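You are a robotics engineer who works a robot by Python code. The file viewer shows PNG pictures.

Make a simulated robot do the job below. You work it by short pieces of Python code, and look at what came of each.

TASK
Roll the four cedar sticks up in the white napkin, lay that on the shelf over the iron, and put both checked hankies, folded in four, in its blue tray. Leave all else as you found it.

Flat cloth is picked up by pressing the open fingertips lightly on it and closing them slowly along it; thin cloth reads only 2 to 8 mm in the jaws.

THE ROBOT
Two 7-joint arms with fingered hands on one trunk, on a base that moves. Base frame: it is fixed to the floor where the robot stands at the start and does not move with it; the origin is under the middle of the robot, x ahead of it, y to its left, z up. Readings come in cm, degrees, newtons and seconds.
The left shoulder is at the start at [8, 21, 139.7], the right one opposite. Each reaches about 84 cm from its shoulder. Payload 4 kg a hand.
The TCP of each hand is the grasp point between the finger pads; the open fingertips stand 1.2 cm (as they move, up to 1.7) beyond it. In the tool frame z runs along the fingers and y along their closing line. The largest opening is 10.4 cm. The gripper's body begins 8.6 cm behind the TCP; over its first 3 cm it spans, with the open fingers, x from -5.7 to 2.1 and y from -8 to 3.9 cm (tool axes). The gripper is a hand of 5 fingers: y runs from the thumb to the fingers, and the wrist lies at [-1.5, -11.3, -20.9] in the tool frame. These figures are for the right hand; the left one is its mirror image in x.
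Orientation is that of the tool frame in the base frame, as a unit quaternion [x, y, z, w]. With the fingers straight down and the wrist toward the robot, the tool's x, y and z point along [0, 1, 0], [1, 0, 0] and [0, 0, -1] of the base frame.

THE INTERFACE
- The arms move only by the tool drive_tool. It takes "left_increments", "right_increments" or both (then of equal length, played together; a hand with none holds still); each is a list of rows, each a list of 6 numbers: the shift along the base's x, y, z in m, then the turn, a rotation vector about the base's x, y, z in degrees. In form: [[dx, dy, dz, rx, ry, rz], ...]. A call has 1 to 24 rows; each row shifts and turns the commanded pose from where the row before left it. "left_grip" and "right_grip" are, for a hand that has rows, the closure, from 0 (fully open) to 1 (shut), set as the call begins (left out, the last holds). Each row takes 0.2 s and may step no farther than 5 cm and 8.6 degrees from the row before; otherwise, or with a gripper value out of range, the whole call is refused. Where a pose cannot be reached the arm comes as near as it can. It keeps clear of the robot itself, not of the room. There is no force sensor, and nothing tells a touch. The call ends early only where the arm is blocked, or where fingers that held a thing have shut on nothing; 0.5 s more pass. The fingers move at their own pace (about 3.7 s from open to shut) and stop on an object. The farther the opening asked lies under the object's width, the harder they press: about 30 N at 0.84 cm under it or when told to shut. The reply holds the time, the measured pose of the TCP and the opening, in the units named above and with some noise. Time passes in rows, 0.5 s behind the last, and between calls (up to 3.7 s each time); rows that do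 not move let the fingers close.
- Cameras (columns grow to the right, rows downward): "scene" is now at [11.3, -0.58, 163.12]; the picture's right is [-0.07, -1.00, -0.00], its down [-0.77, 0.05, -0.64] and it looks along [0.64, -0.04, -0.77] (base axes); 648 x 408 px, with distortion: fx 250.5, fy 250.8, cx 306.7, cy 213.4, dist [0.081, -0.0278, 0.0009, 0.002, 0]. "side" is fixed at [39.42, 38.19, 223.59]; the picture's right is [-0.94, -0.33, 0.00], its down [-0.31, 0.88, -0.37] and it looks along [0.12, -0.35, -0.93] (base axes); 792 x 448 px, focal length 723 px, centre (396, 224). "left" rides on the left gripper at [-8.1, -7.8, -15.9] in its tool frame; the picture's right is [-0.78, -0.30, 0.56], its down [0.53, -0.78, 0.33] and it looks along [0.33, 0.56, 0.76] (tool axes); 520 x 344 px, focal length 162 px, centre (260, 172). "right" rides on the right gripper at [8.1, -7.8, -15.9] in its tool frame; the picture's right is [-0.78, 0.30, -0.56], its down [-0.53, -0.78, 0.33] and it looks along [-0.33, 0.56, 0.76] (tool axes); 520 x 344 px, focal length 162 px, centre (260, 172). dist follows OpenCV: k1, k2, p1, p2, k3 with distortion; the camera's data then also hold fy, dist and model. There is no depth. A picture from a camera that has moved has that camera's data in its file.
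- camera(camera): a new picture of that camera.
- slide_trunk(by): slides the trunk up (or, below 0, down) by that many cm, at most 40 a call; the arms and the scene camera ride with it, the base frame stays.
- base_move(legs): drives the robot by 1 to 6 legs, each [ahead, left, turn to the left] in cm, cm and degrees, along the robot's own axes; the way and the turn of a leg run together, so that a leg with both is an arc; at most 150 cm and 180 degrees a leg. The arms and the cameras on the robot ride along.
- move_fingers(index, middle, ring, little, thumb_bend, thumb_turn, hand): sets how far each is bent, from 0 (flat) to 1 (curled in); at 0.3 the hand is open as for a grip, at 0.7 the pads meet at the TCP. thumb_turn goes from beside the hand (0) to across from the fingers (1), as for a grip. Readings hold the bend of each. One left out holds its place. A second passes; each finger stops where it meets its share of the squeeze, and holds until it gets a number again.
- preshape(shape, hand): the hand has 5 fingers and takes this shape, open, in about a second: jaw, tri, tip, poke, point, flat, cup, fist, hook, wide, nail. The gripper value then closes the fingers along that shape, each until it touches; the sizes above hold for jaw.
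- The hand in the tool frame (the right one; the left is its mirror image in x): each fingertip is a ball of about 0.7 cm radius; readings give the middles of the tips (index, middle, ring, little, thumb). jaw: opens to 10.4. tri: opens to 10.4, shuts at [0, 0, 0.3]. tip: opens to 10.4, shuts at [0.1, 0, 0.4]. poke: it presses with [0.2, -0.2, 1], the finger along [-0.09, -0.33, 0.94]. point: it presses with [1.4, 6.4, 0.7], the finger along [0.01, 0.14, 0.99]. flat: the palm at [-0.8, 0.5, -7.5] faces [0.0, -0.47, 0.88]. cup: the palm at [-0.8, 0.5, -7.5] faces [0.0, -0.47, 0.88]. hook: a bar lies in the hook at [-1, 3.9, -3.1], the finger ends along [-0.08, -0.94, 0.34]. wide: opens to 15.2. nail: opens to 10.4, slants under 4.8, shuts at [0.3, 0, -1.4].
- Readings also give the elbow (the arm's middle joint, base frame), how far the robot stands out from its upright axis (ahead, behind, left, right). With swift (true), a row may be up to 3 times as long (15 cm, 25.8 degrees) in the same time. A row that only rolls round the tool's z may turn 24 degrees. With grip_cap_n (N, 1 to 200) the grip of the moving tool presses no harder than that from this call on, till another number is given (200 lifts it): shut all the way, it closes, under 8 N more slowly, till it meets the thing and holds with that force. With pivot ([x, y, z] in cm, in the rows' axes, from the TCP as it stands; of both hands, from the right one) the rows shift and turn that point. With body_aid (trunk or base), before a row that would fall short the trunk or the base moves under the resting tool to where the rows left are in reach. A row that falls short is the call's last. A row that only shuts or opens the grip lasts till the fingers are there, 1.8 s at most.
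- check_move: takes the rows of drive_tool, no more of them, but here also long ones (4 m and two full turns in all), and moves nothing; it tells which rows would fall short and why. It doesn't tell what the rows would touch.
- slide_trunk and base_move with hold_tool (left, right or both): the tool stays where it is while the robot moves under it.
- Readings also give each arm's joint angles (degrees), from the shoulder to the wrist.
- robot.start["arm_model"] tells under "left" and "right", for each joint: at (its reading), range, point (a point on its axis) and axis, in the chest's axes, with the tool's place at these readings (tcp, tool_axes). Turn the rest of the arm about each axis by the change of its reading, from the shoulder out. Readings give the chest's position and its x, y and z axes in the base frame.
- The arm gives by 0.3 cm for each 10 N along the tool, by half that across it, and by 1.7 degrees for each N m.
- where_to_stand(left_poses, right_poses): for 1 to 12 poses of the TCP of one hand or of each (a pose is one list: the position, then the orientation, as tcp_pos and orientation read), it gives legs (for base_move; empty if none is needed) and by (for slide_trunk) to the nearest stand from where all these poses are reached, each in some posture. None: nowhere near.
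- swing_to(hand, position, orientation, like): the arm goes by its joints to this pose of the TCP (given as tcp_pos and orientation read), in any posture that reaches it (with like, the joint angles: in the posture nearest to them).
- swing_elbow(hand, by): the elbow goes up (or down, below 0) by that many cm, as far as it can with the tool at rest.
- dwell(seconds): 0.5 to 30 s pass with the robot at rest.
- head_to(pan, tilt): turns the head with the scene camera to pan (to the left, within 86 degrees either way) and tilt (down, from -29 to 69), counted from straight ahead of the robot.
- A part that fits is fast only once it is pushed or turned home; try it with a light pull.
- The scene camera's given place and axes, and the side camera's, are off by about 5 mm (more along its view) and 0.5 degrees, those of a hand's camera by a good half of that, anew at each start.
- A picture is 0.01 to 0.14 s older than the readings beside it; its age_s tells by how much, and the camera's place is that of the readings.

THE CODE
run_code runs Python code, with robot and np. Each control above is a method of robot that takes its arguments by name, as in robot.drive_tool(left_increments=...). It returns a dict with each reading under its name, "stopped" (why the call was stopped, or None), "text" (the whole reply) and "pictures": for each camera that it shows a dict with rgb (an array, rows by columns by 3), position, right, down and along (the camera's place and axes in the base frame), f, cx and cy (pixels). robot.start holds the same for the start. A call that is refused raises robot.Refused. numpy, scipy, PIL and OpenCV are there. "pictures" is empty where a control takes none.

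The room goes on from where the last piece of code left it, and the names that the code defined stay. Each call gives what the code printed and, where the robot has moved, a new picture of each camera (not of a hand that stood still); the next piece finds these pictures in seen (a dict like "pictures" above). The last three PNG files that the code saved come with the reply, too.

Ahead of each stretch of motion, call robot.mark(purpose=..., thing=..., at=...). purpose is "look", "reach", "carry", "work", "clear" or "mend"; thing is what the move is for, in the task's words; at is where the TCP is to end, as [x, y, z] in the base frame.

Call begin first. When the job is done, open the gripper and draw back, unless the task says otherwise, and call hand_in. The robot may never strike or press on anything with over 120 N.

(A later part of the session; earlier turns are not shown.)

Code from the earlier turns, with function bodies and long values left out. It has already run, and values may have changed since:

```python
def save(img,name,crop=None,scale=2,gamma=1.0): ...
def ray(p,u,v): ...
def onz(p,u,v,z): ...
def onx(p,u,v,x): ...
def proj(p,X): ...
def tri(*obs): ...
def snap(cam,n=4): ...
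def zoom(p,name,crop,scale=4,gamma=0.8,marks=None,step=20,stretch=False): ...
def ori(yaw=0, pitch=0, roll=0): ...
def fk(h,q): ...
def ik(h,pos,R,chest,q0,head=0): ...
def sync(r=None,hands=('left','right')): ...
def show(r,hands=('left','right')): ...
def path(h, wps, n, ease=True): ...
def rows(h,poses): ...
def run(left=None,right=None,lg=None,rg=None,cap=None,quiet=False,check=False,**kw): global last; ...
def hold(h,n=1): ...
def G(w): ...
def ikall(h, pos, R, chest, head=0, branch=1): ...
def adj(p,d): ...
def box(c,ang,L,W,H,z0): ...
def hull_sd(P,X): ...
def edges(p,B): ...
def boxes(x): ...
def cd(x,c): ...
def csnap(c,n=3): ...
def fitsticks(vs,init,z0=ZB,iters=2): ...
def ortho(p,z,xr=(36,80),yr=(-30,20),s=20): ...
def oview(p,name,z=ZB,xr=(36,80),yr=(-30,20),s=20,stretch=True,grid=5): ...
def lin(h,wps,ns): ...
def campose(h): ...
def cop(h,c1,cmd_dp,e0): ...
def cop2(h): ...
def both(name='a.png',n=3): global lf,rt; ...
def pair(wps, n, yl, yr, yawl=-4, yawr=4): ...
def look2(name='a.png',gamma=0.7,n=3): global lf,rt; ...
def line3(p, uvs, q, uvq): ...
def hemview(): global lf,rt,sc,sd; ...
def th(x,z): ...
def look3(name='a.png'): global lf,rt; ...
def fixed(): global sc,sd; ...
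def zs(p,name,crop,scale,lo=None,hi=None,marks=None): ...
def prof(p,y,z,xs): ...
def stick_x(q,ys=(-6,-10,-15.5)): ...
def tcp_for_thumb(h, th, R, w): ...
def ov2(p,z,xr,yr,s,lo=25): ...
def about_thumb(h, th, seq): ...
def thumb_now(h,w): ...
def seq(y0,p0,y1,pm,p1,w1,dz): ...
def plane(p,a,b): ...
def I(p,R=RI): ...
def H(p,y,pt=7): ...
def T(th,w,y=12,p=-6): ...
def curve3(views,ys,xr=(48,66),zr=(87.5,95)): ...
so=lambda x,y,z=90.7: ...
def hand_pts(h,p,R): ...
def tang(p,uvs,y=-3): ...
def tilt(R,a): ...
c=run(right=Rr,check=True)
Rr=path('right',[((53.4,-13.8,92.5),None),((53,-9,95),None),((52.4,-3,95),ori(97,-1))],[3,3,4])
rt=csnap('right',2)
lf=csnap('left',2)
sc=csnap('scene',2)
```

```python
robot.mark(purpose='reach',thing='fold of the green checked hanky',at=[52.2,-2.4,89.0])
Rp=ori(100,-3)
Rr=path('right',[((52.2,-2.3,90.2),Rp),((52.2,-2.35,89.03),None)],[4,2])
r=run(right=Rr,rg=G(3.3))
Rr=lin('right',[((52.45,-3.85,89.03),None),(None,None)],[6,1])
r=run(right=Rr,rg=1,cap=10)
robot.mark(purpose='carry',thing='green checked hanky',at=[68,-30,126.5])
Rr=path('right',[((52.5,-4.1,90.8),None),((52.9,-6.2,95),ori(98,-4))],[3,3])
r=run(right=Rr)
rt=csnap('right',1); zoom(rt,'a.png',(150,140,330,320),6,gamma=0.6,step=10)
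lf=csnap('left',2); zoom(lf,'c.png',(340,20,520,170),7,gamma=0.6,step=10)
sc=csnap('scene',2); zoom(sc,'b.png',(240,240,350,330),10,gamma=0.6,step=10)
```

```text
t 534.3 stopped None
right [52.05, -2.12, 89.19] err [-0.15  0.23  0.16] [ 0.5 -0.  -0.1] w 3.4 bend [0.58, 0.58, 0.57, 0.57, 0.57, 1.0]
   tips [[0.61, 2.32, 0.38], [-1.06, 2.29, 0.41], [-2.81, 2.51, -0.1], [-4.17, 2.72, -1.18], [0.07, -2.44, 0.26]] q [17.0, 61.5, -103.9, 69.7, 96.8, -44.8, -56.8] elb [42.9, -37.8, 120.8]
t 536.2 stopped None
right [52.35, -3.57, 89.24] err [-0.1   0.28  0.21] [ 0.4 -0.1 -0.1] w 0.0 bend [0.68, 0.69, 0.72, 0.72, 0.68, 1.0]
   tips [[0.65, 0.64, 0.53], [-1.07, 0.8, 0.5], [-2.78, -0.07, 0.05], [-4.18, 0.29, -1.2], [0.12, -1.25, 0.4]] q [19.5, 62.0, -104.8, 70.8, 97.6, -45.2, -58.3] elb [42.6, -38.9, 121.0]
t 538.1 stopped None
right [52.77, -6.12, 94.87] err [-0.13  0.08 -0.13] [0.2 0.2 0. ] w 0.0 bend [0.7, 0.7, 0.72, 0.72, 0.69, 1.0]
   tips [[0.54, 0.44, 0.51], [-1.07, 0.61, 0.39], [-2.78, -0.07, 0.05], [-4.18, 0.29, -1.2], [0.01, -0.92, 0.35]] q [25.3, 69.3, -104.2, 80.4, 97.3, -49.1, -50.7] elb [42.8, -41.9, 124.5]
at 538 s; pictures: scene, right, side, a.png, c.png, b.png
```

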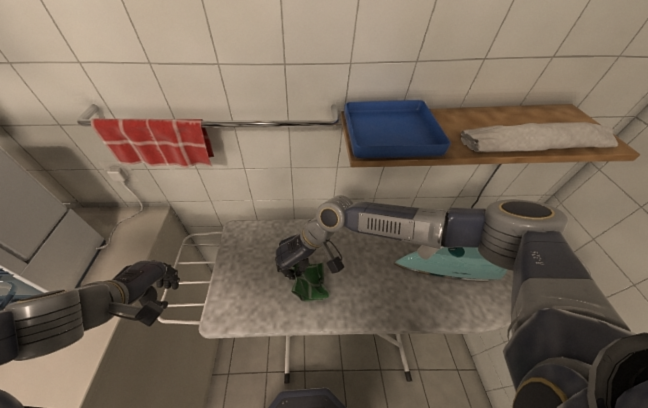

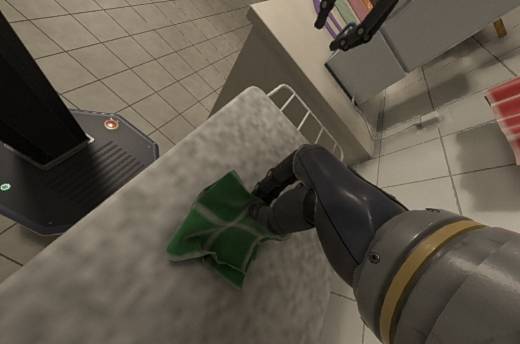

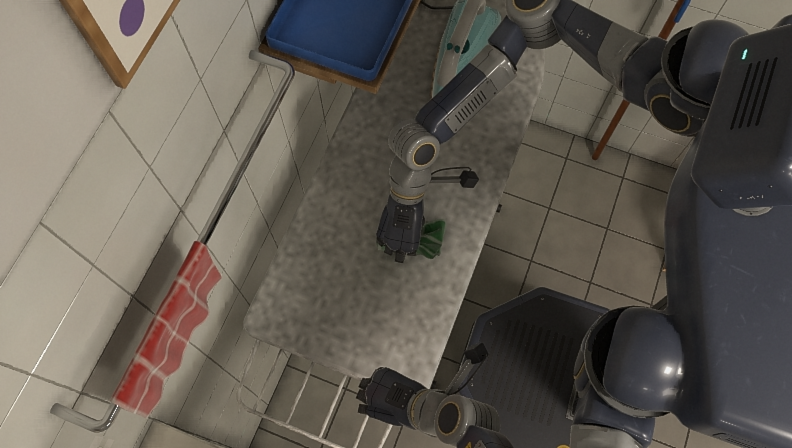

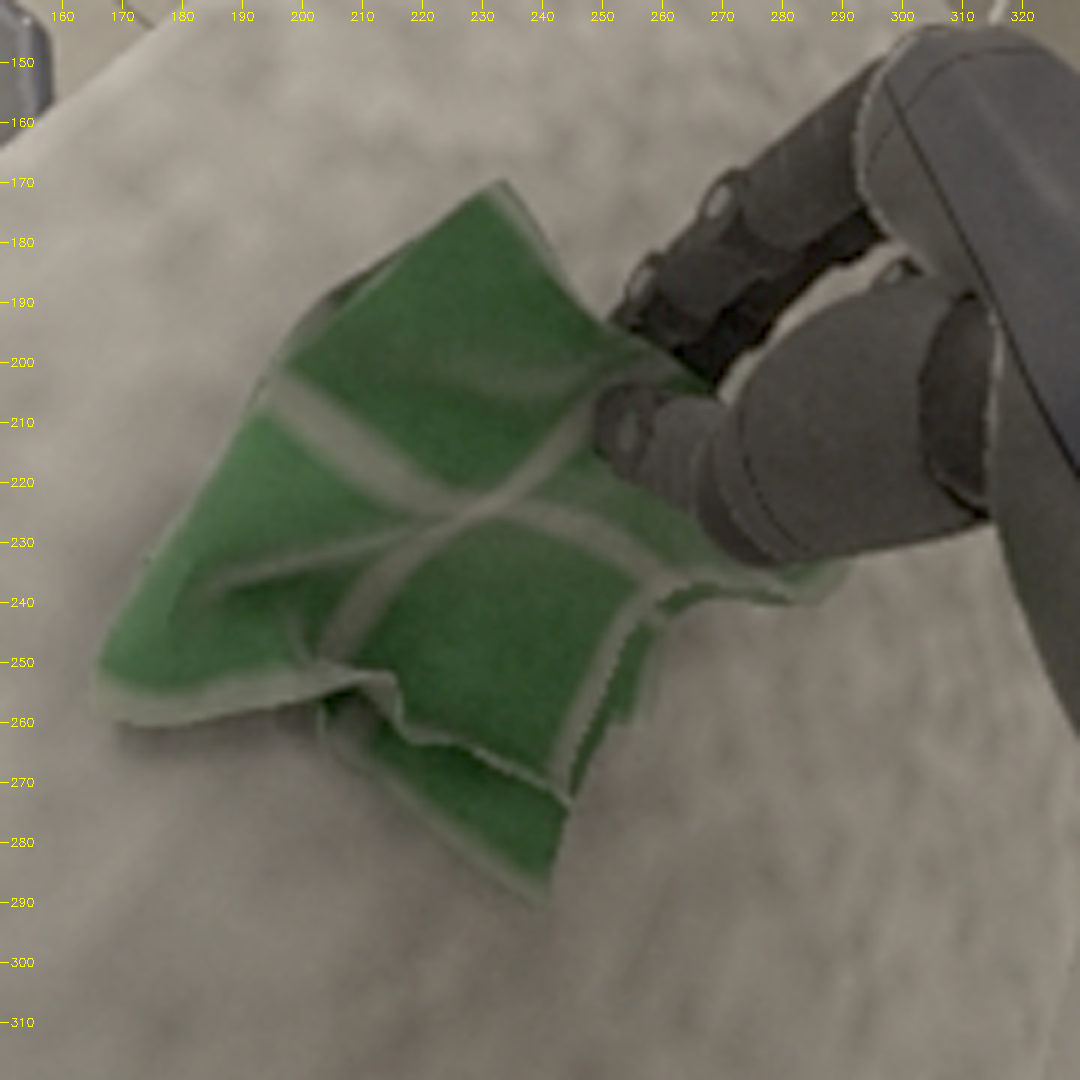

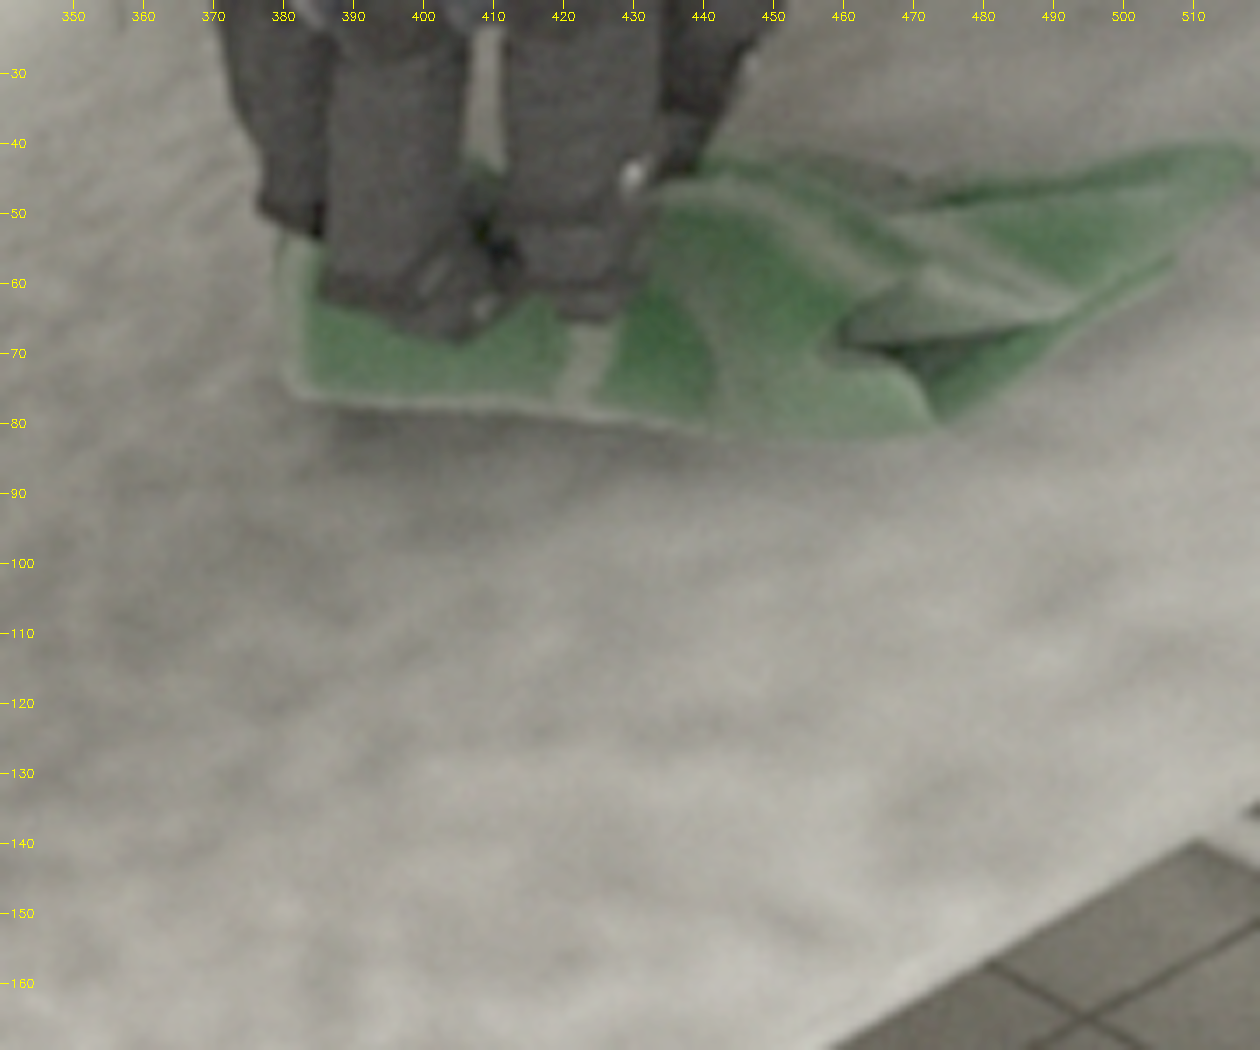

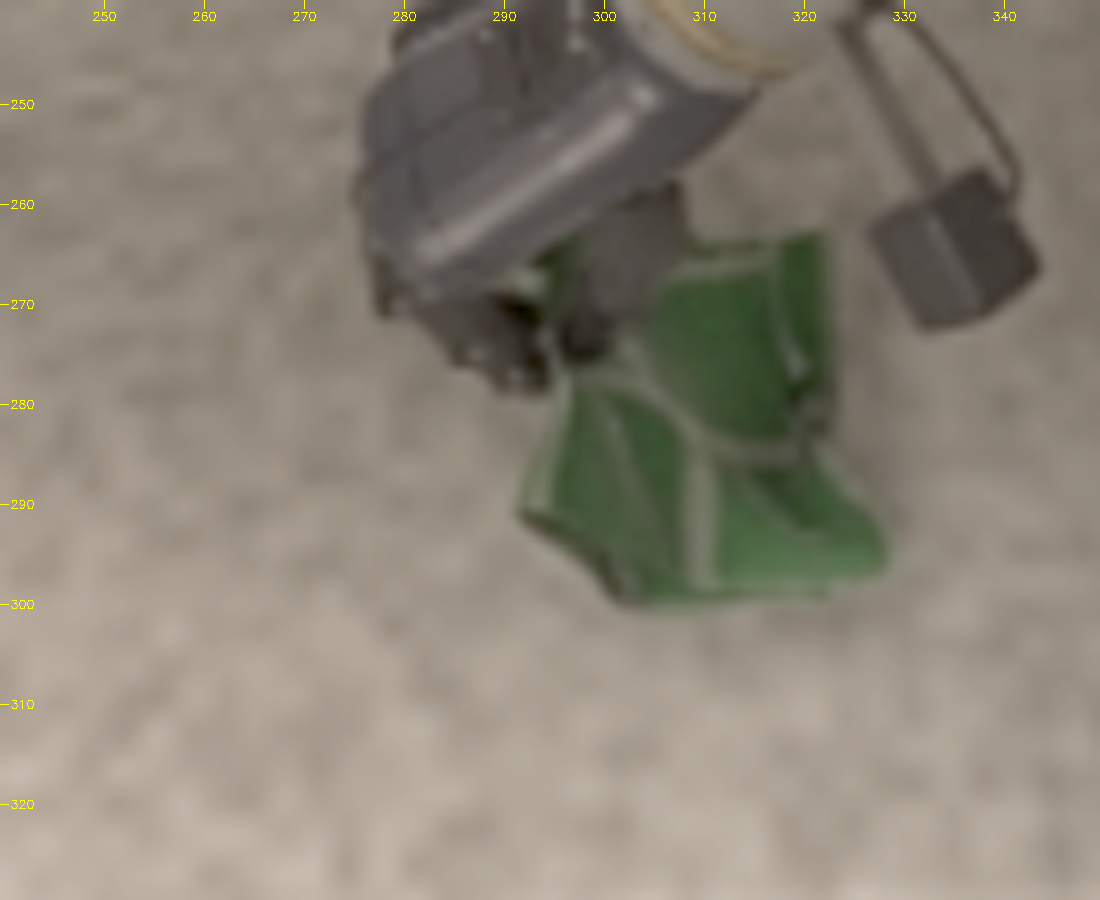

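```python
Rr=path('right',[((53,-9,104),ori(88,0)),((53,-15,121),ori(55,6)),((56,-23,137.5),ori(22,12)),((66,-29,142),ori(3,17)),((78,-29.8,139),ori(-2,21))],[4,5,5,4,5])
c=run(right=Rr,check=True)
if 'every row' in c['text']:
    r=run(right=Rr)
    rt=csnap('right',2); zoom(rt,'a.png',(100,130,380,344),5,gamma=0.6,step=10)
    sc=csnap('scene',2); zoom(sc,'b.png',(330,30,480,170),8,gamma=0.6,step=10)
```

```text
right rows 23 max step 4.17 6.71
every row is in reach
right fingertips at the last pose, as now bent (base frame): [[78.6, -29.2, 138.5], [78.6, -30.9, 138.7], [77.8, -32.5, 138.8], [77.5, -33.9, 140.0], [77.2, -29.7, 138.2]]
t 543.2 stopped None
right [77.89, -29.76, 138.84] err [-0.11  0.04 -0.16] [-0.3  0.1  0. ] w 0.0 bend [0.7, 0.7, 0.72, 0.72, 0.69, 1.0]
   tips [[0.54, 0.44, 0.51], [-1.07, 0.72, 0.33], [-2.81, -0.06, -0.01], [-4.18, 0.29, -1.2], [0.01, -0.92, 0.35]] q [36.5, 97.6, -56.2, 72.6, 53.6, -76.1, 32.4] elb [41.1, -47.2, 137.4]
at 544 s; pictures: scene, right, side, a.png, b.png
```

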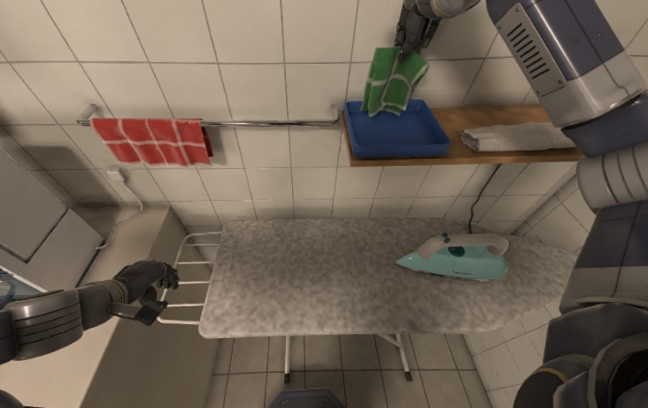

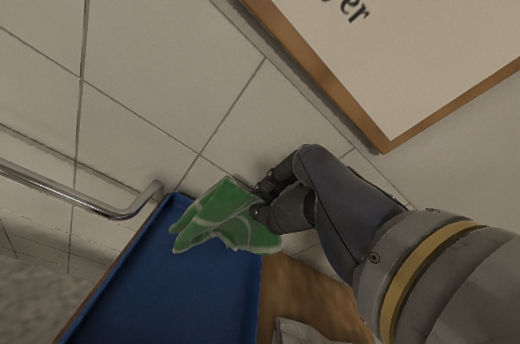

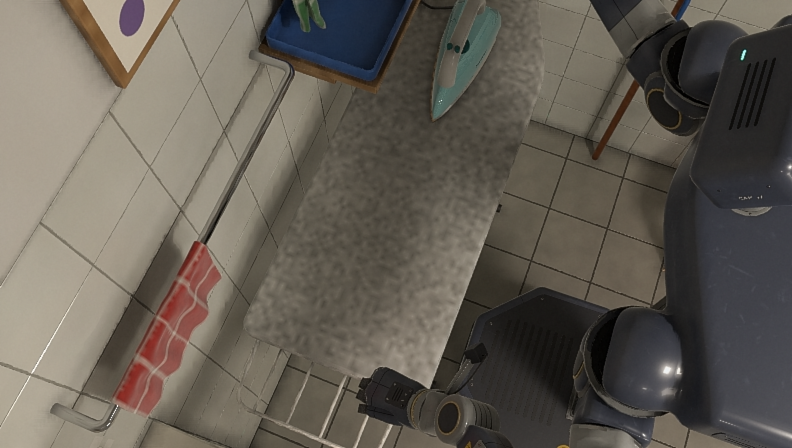

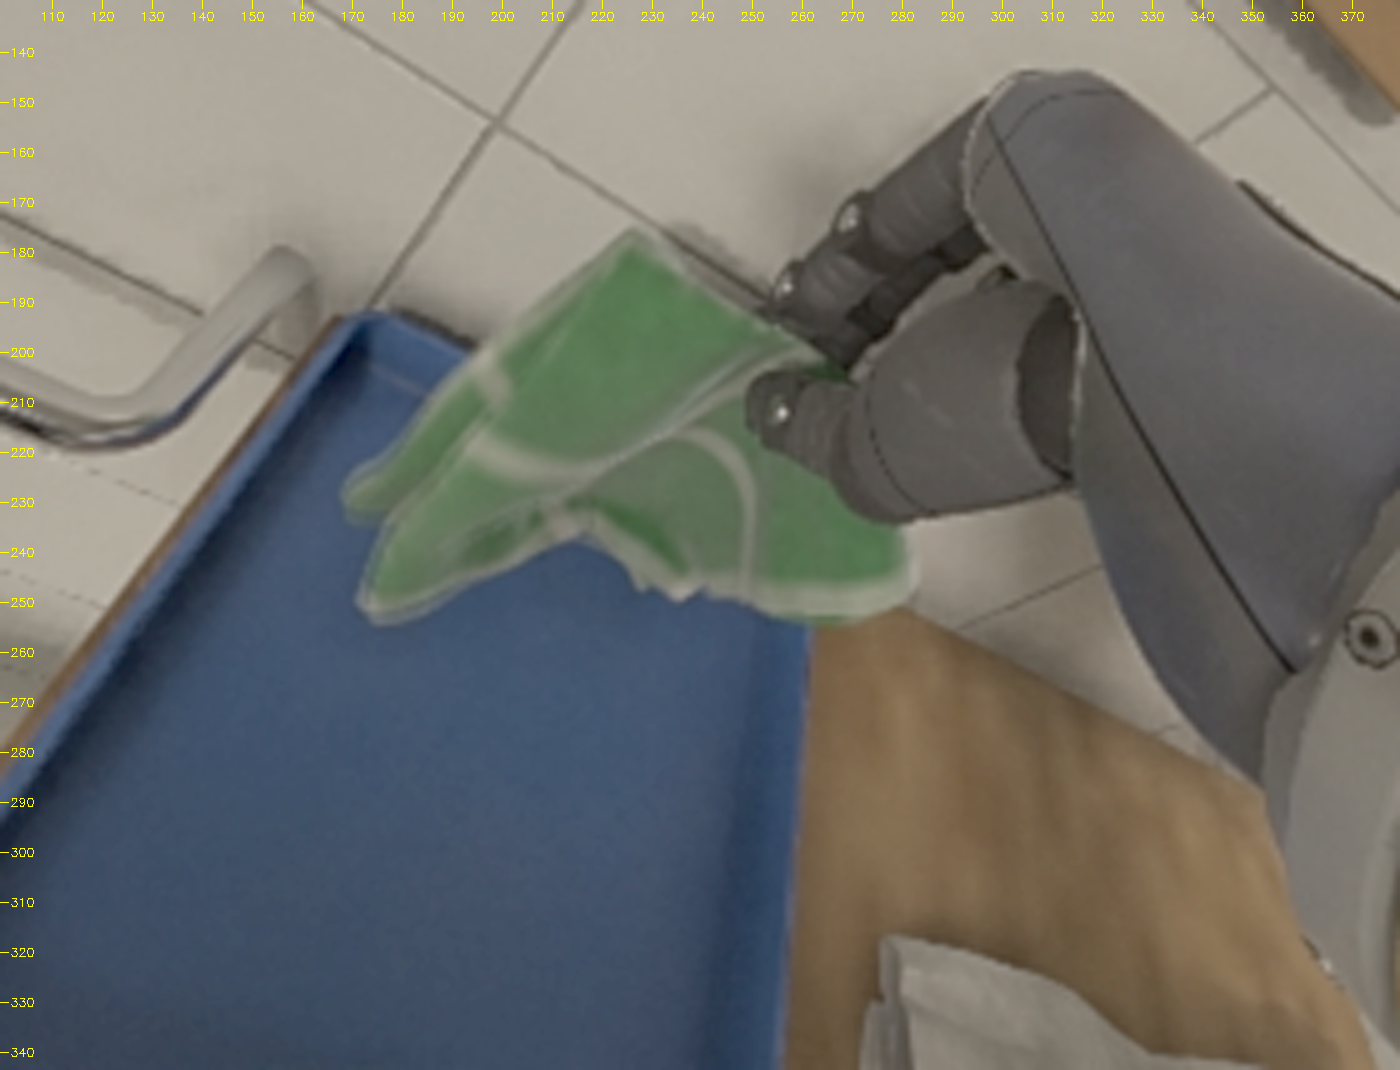

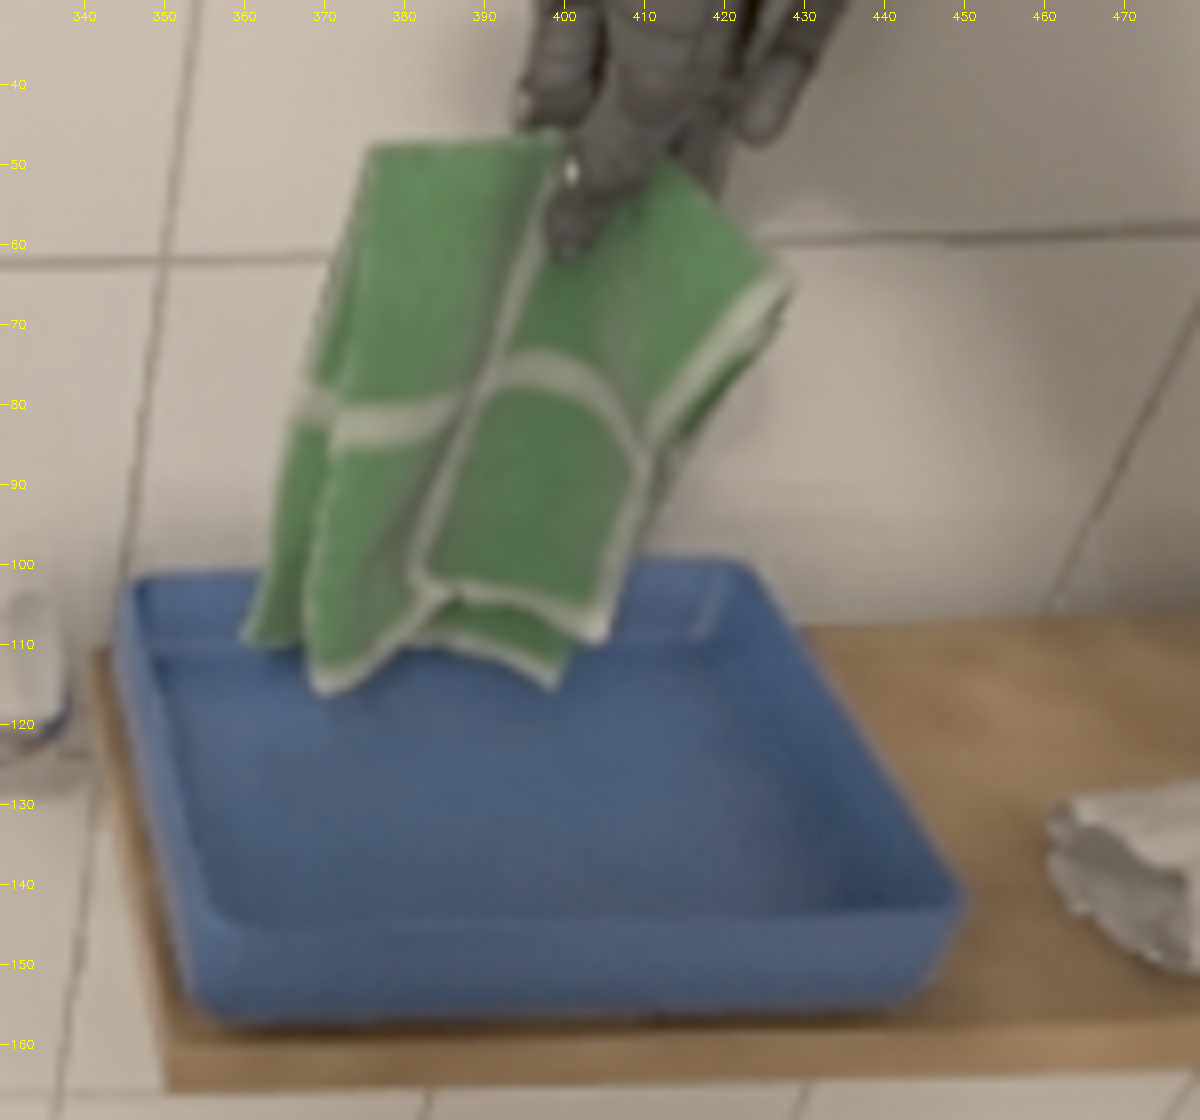

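```python
for nm,a,b in [('A near-left',(173,252),(369,116)),('A2 far-left',(169,230),(360,109.5)),('B right top',(236,248),(404,109)),('B2',(228,247),(398.5,115)),('mid',(212,233),(382,102)),('foldL',(226,176),(375.5,47.5)),('foldR',(283,246),(428.5,64)),('cross',(226,218),(390,77.5)),
               ('tray back-left rim',(172,193),(345,102)),('tray back-left floor',(172,203),(348,110.5))]:
    print(nm,tri((rt,*a),(sc,*b)))
for uv in [(345,102),(422,99),(450,142),(356,145),(400,144.5)]: print('rim',uv,onz(sc,*uv,127).round(1))
for uv in [(348,110.5),(417,109)]: print('floor',uv,onz(sc,*uv,124.4).round(1))
```

```text
A near-left (array([ 74.06, -25.11, 127.66]), [0.07, 0.07])
A2 far-left (array([ 76.18, -23.37, 128.14]), [0.06, 0.06])
B right top (array([ 78.22, -34.54, 126.66]), [0.02, 0.02])
B2 (array([ 78.8 , -33.9 , 124.87]), [0.01, 0.01])
mid (array([ 77.72, -28.75, 128.88]), [0.16, 0.16])
foldL (array([ 77.98, -24.74, 139.62]), [0.02, 0.02])
foldR (array([ 74.81, -34.94, 137.43]), [0.02, 0.02])
cross (array([ 77.09, -28.49, 134.33]), [0.29, 0.29])
tray back-left rim (array([ 82.46, -21.11, 126.84]), [0.14, 0.14])
tray back-left floor (array([ 82.13, -22.02, 124.82]), [0.08, 0.08])
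rim (345, 102) [ 82.2 -20.9 127. ]
rim (422, 99) [ 81.9 -39.9 127. ]
rim (450, 142) [ 63.8 -39.3 127. ]
rim (356, 145) [ 64.3 -20.4 127. ]
rim (400, 144.5) [ 63.8 -29.3 127. ]
floor (348, 110.5) [ 83.  -22.1 124.4]
floor (417, 109) [ 82.  -39.7 124.4]
at 544 s; pictures: none, as the robot has not moved
```

```python
Rr=path('right',[((78.2,-29.6,137.3),None),((75.8,-29.6,134.5),ori(-2,24)),((71.8,-29.6,130.8),ori(-2,23)),((69.1,-29.6,128.0),ori(-2,17)),((68.7,-29.6,126.5),ori(-2,12))],[2,3,4,4,3])
c=run(right=Rr,check=True)
if 'every row' in c['text']:
    r=run(right=Rr)
    rt=csnap('right',2); zoom(rt,'a.png',(130,90,380,300),5,gamma=0.6,step=10)
    sc=csnap('scene',2); zoom(sc,'b.png',(330,70,480,180),8,gamma=0.6,step=10)
    sd=csnap('side',2); zoom(sd,'c.png',(250,0,430,100),7,gamma=0.6,step=10)
```

```text
right rows 16 max step 1.44 1.67
every row is in reach
right fingertips at the last pose, as now bent (base frame): [[69.2, -29.0, 126.0], [69.4, -30.7, 126.1], [68.4, -32.3, 126.3], [68.4, -33.7, 127.6], [67.8, -29.5, 125.9]]
t 548.0 stopped None
right [68.59, -29.61, 126.42] err [-0.11 -0.01 -0.08] [-0.2  0.1  0. ] w 0.0 bend [0.7, 0.7, 0.72, 0.72, 0.69, 1.0]
   tips [[0.54, 0.44, 0.51], [-1.07, 0.72, 0.33], [-2.81, -0.06, -0.01], [-4.18, 0.29, -1.2], [0.01, -0.92, 0.35]] q [48.2, 83.9, -62.5, 98.2, 51.9, -82.9, 42.6] elb [36.5, -51.5, 130.5]
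at 548 s; pictures: scene, right, side, a.png, b.png, c.png
```

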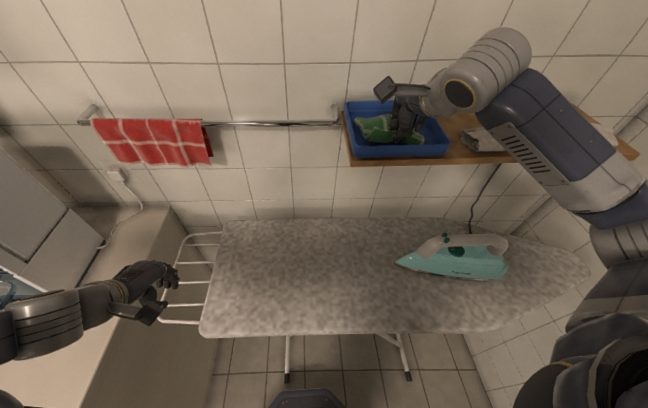

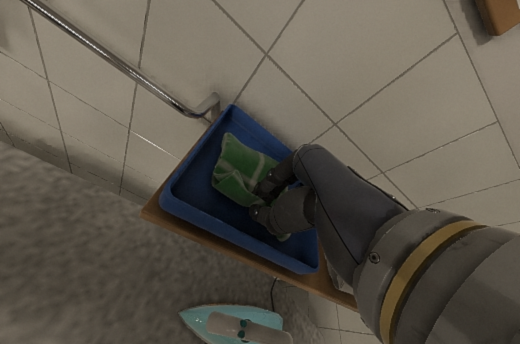

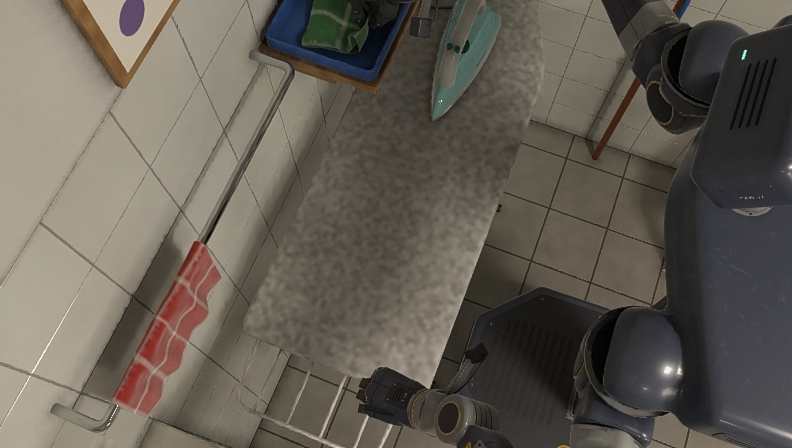

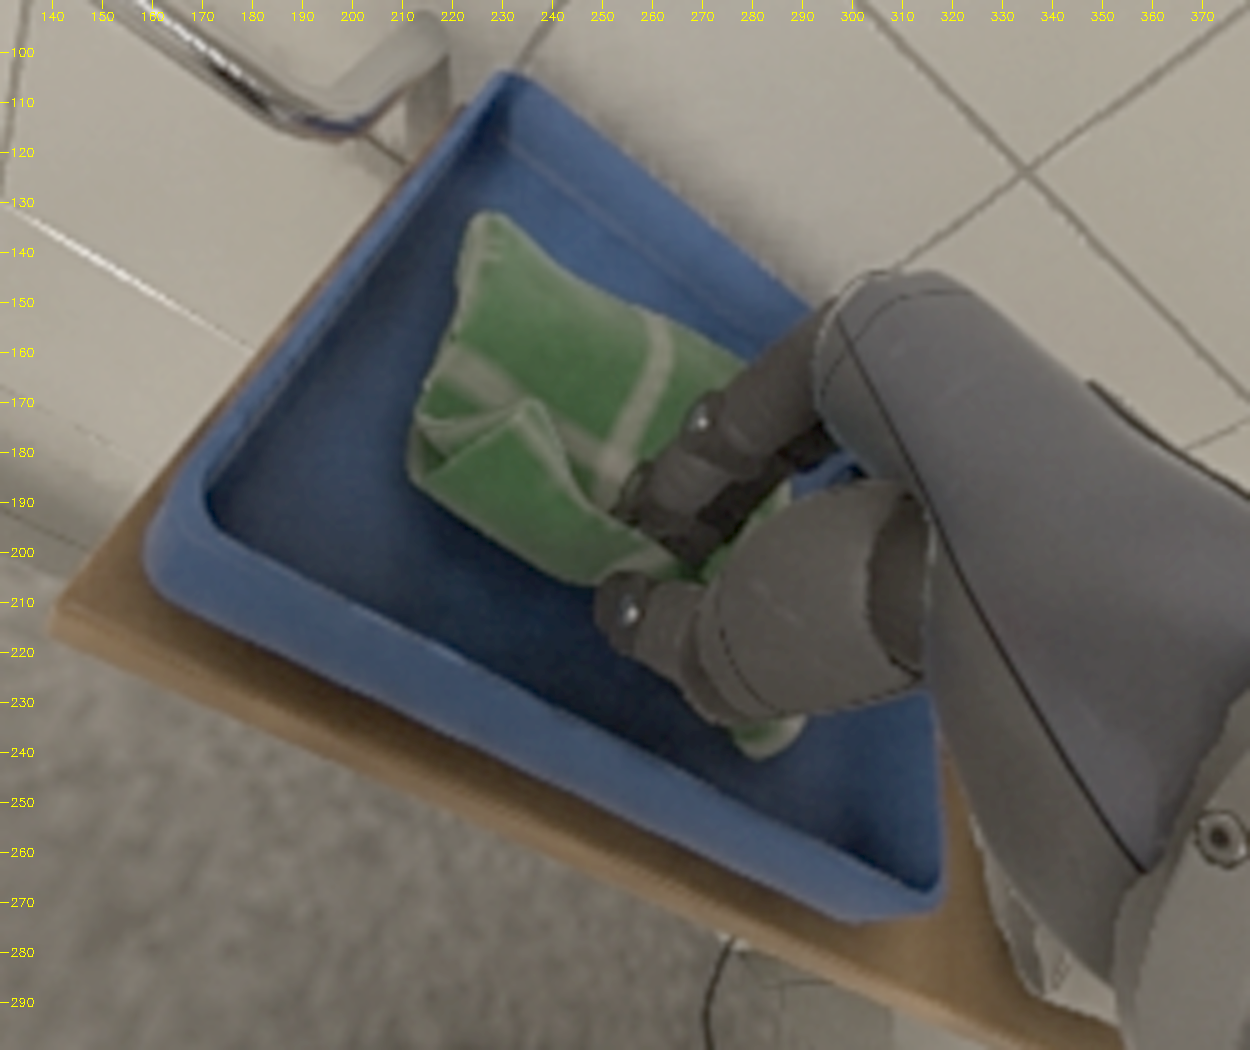

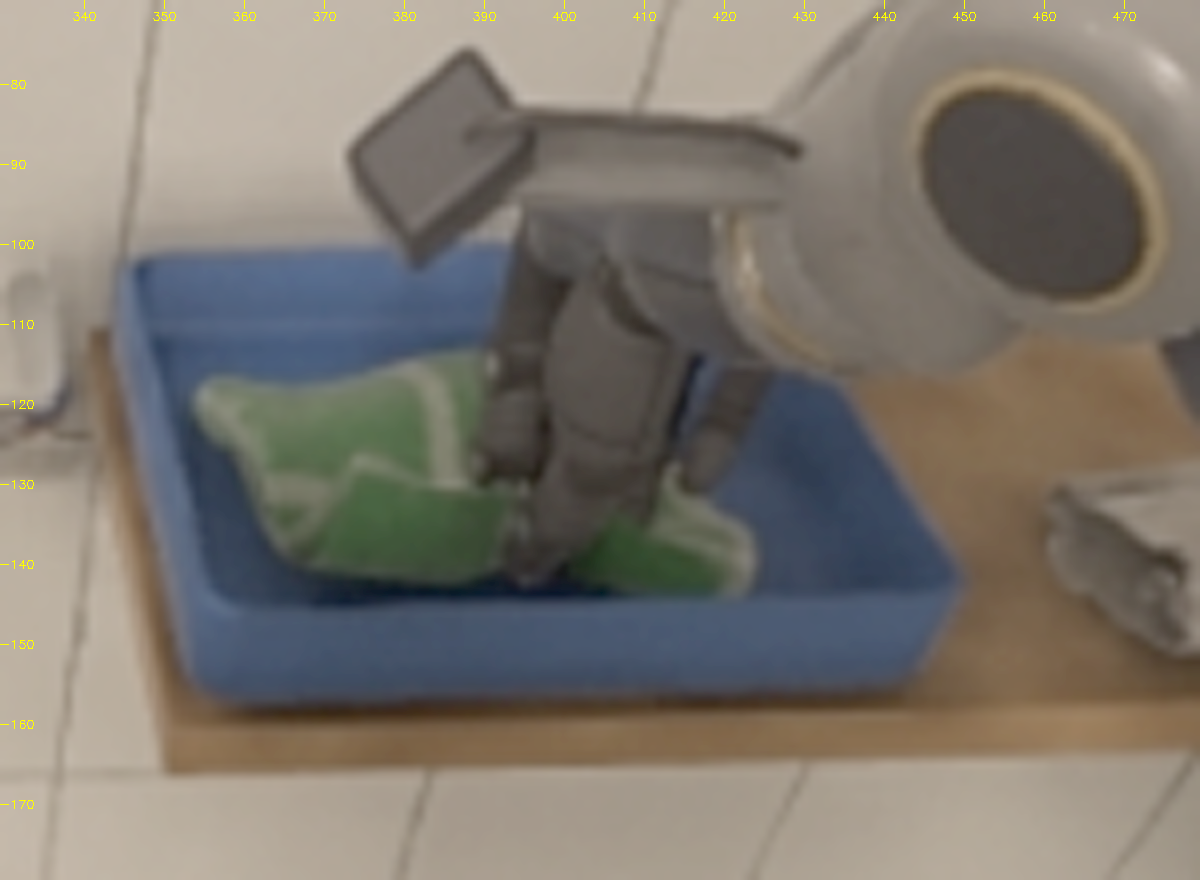

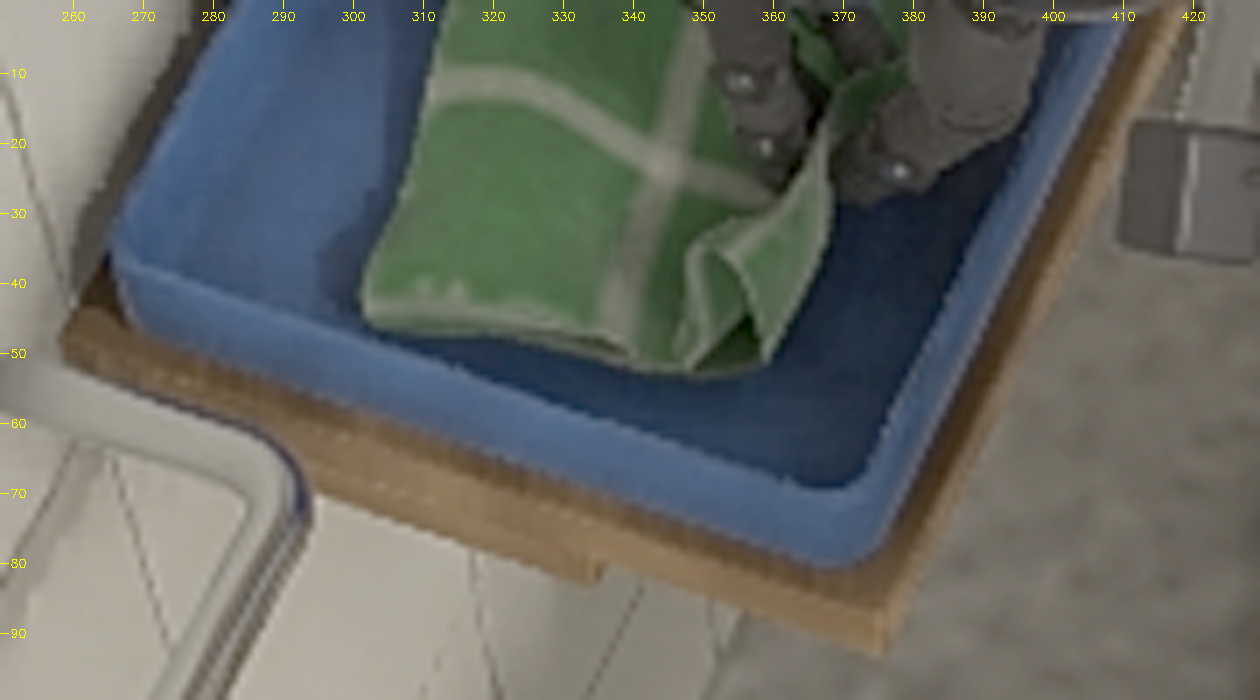

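```python
Rr=path('right',[((70.9,-29.8,126.4),ori(-2,30))],5)
c=run(right=Rr,check=True)
if 'every row' in c['text']:
    r=run(right=Rr)
    rt=csnap('right',2); zoom(rt,'a.png',(130,90,380,300),5,gamma=0.6,step=10)
    sc=csnap('scene',2); zoom(sc,'b.png',(330,70,480,180),8,gamma=0.6,step=10)
    sd=csnap('side',2); zoom(sd,'c.png',(250,0,430,100),7,gamma=0.6,step=10)
```

```text
right rows 5 max step 0.53 4.29
every row is in reach
right fingertips at the last pose, as now bent (base frame): [[71.5, -29.2, 126.1], [71.6, -30.9, 126.3], [70.6, -32.5, 126.2], [70.2, -33.9, 127.4], [70.2, -29.7, 125.5]]
t 549.3 stopped None
right [70.81, -29.74, 126.29] err [-0.09  0.06 -0.11] [ 0.  -0.3  0.1] w 0.0 bend [0.7, 0.7, 0.72, 0.72, 0.69, 1.0]
   tips [[0.54, 0.44, 0.51], [-1.07, 0.72, 0.33], [-2.81, -0.06, -0.01], [-4.18, 0.29, -1.2], [0.01, -0.92, 0.35]] q [53.3, 74.6, -68.6, 107.2, 30.2, -68.0, 49.3] elb [33.7, -52.3, 126.0]
at 549 s; pictures: scene, right, side, a.png, b.png, c.png
```

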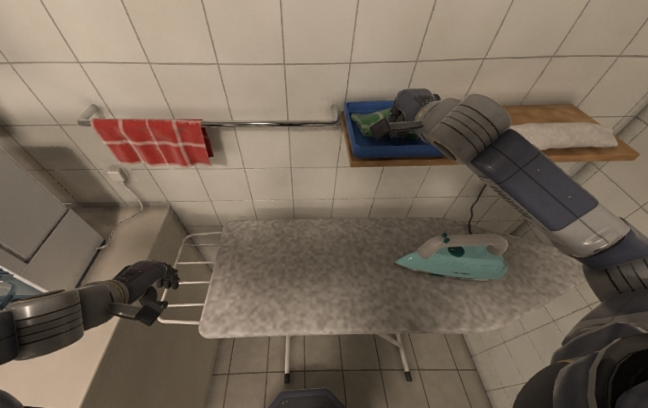

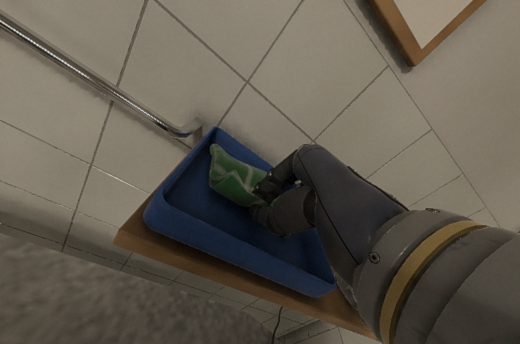

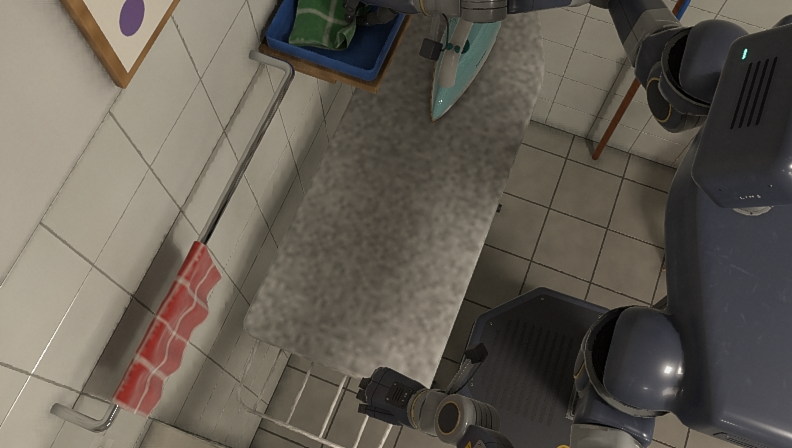

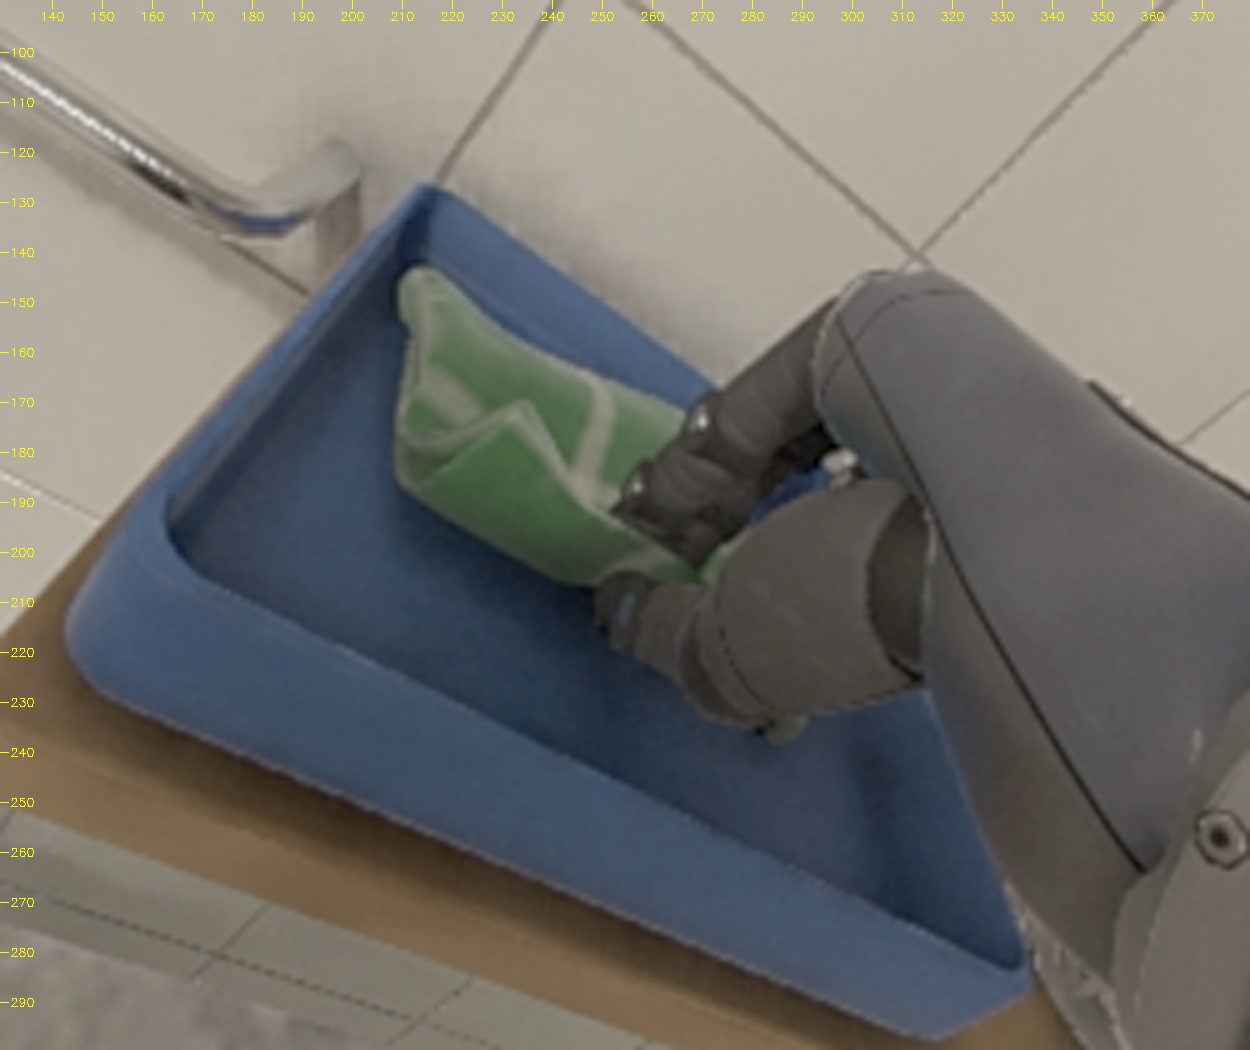

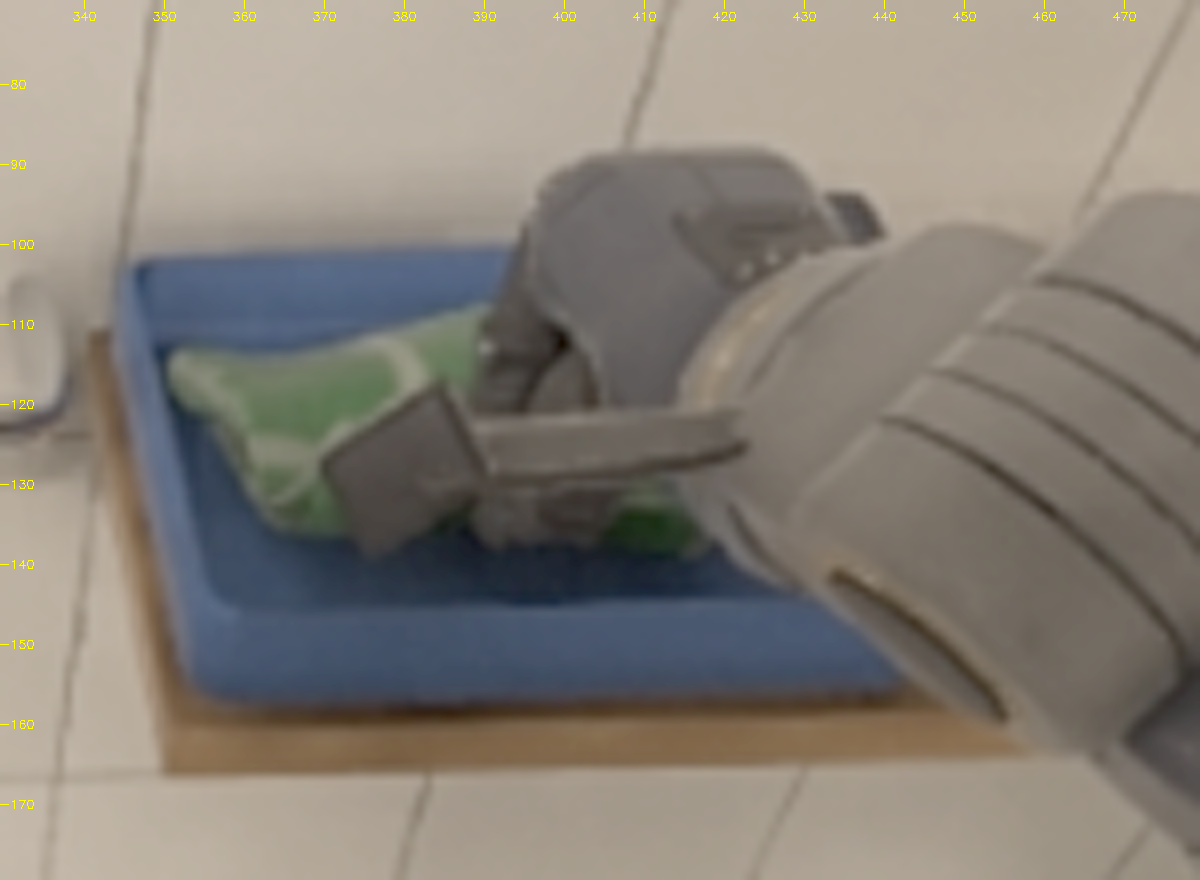

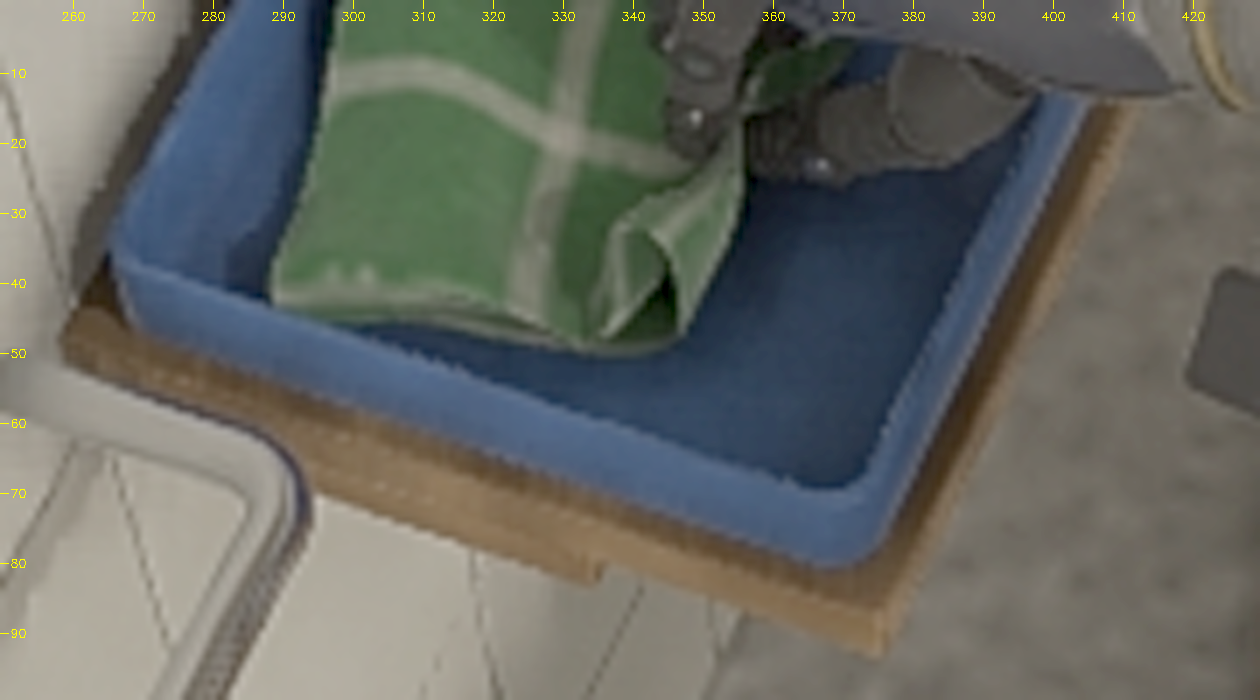

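```python
robot.mark(purpose='clear',thing='green checked hanky',at=[67,-28,133])
Rr=lin('right',[((70.5,-29.7,126.4),ori(-2,24)),((69.4,-29.2,126.4),ori(-2,12)),((68.3,-28.5,126.7),ori(-2,2)),((67.6,-28.2,128.3),ori(-2,0)),((66.5,-28,133),ori(-2,2))],[2,3,3,2,3])
c=run(right=Rr,check=True)
if 'every row' in c['text']:
    r=run(right=Rr,rg=G(2.0))
    rt=csnap('right',2); zoom(rt,'a.png',(150,120,380,320),5,gamma=0.6,step=10)
    sc=csnap('scene',2); zoom(sc,'b.png',(330,70,480,180),8,gamma=0.6,step=10)
    sd=csnap('side',2); zoom(sd,'c.png',(250,0,430,100),7,gamma=0.6,step=10)
```

```text
right rows 13 max step 1.61 4.0
every row is in reach
right fingertips at the last pose, as now bent (base frame): [[66.9, -27.3, 132.4], [67.1, -29.0, 132.5], [66.2, -30.7, 132.9], [66.4, -32.1, 134.1], [65.5, -27.9, 132.5]]
t 552.2 stopped None
right [66.35, -27.91, 132.9] err [-0.15  0.09 -0.1 ] [-0.1 -0.2  0.2] w 2.05 bend [0.62, 0.62, 0.63, 0.62, 0.63, 1.0]
   tips [[0.63, 1.75, 0.39], [-1.09, 1.67, 0.4], [-2.83, 1.63, -0.01], [-4.2, 1.99, -1.24], [0.03, -1.76, 0.37]] q [41.9, 95.6, -55.8, 88.3, 65.7, -96.2, 40.6] elb [39.2, -49.4, 136.7]
at 552 s; pictures: scene, right, side, a.png, b.png, c.png
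```

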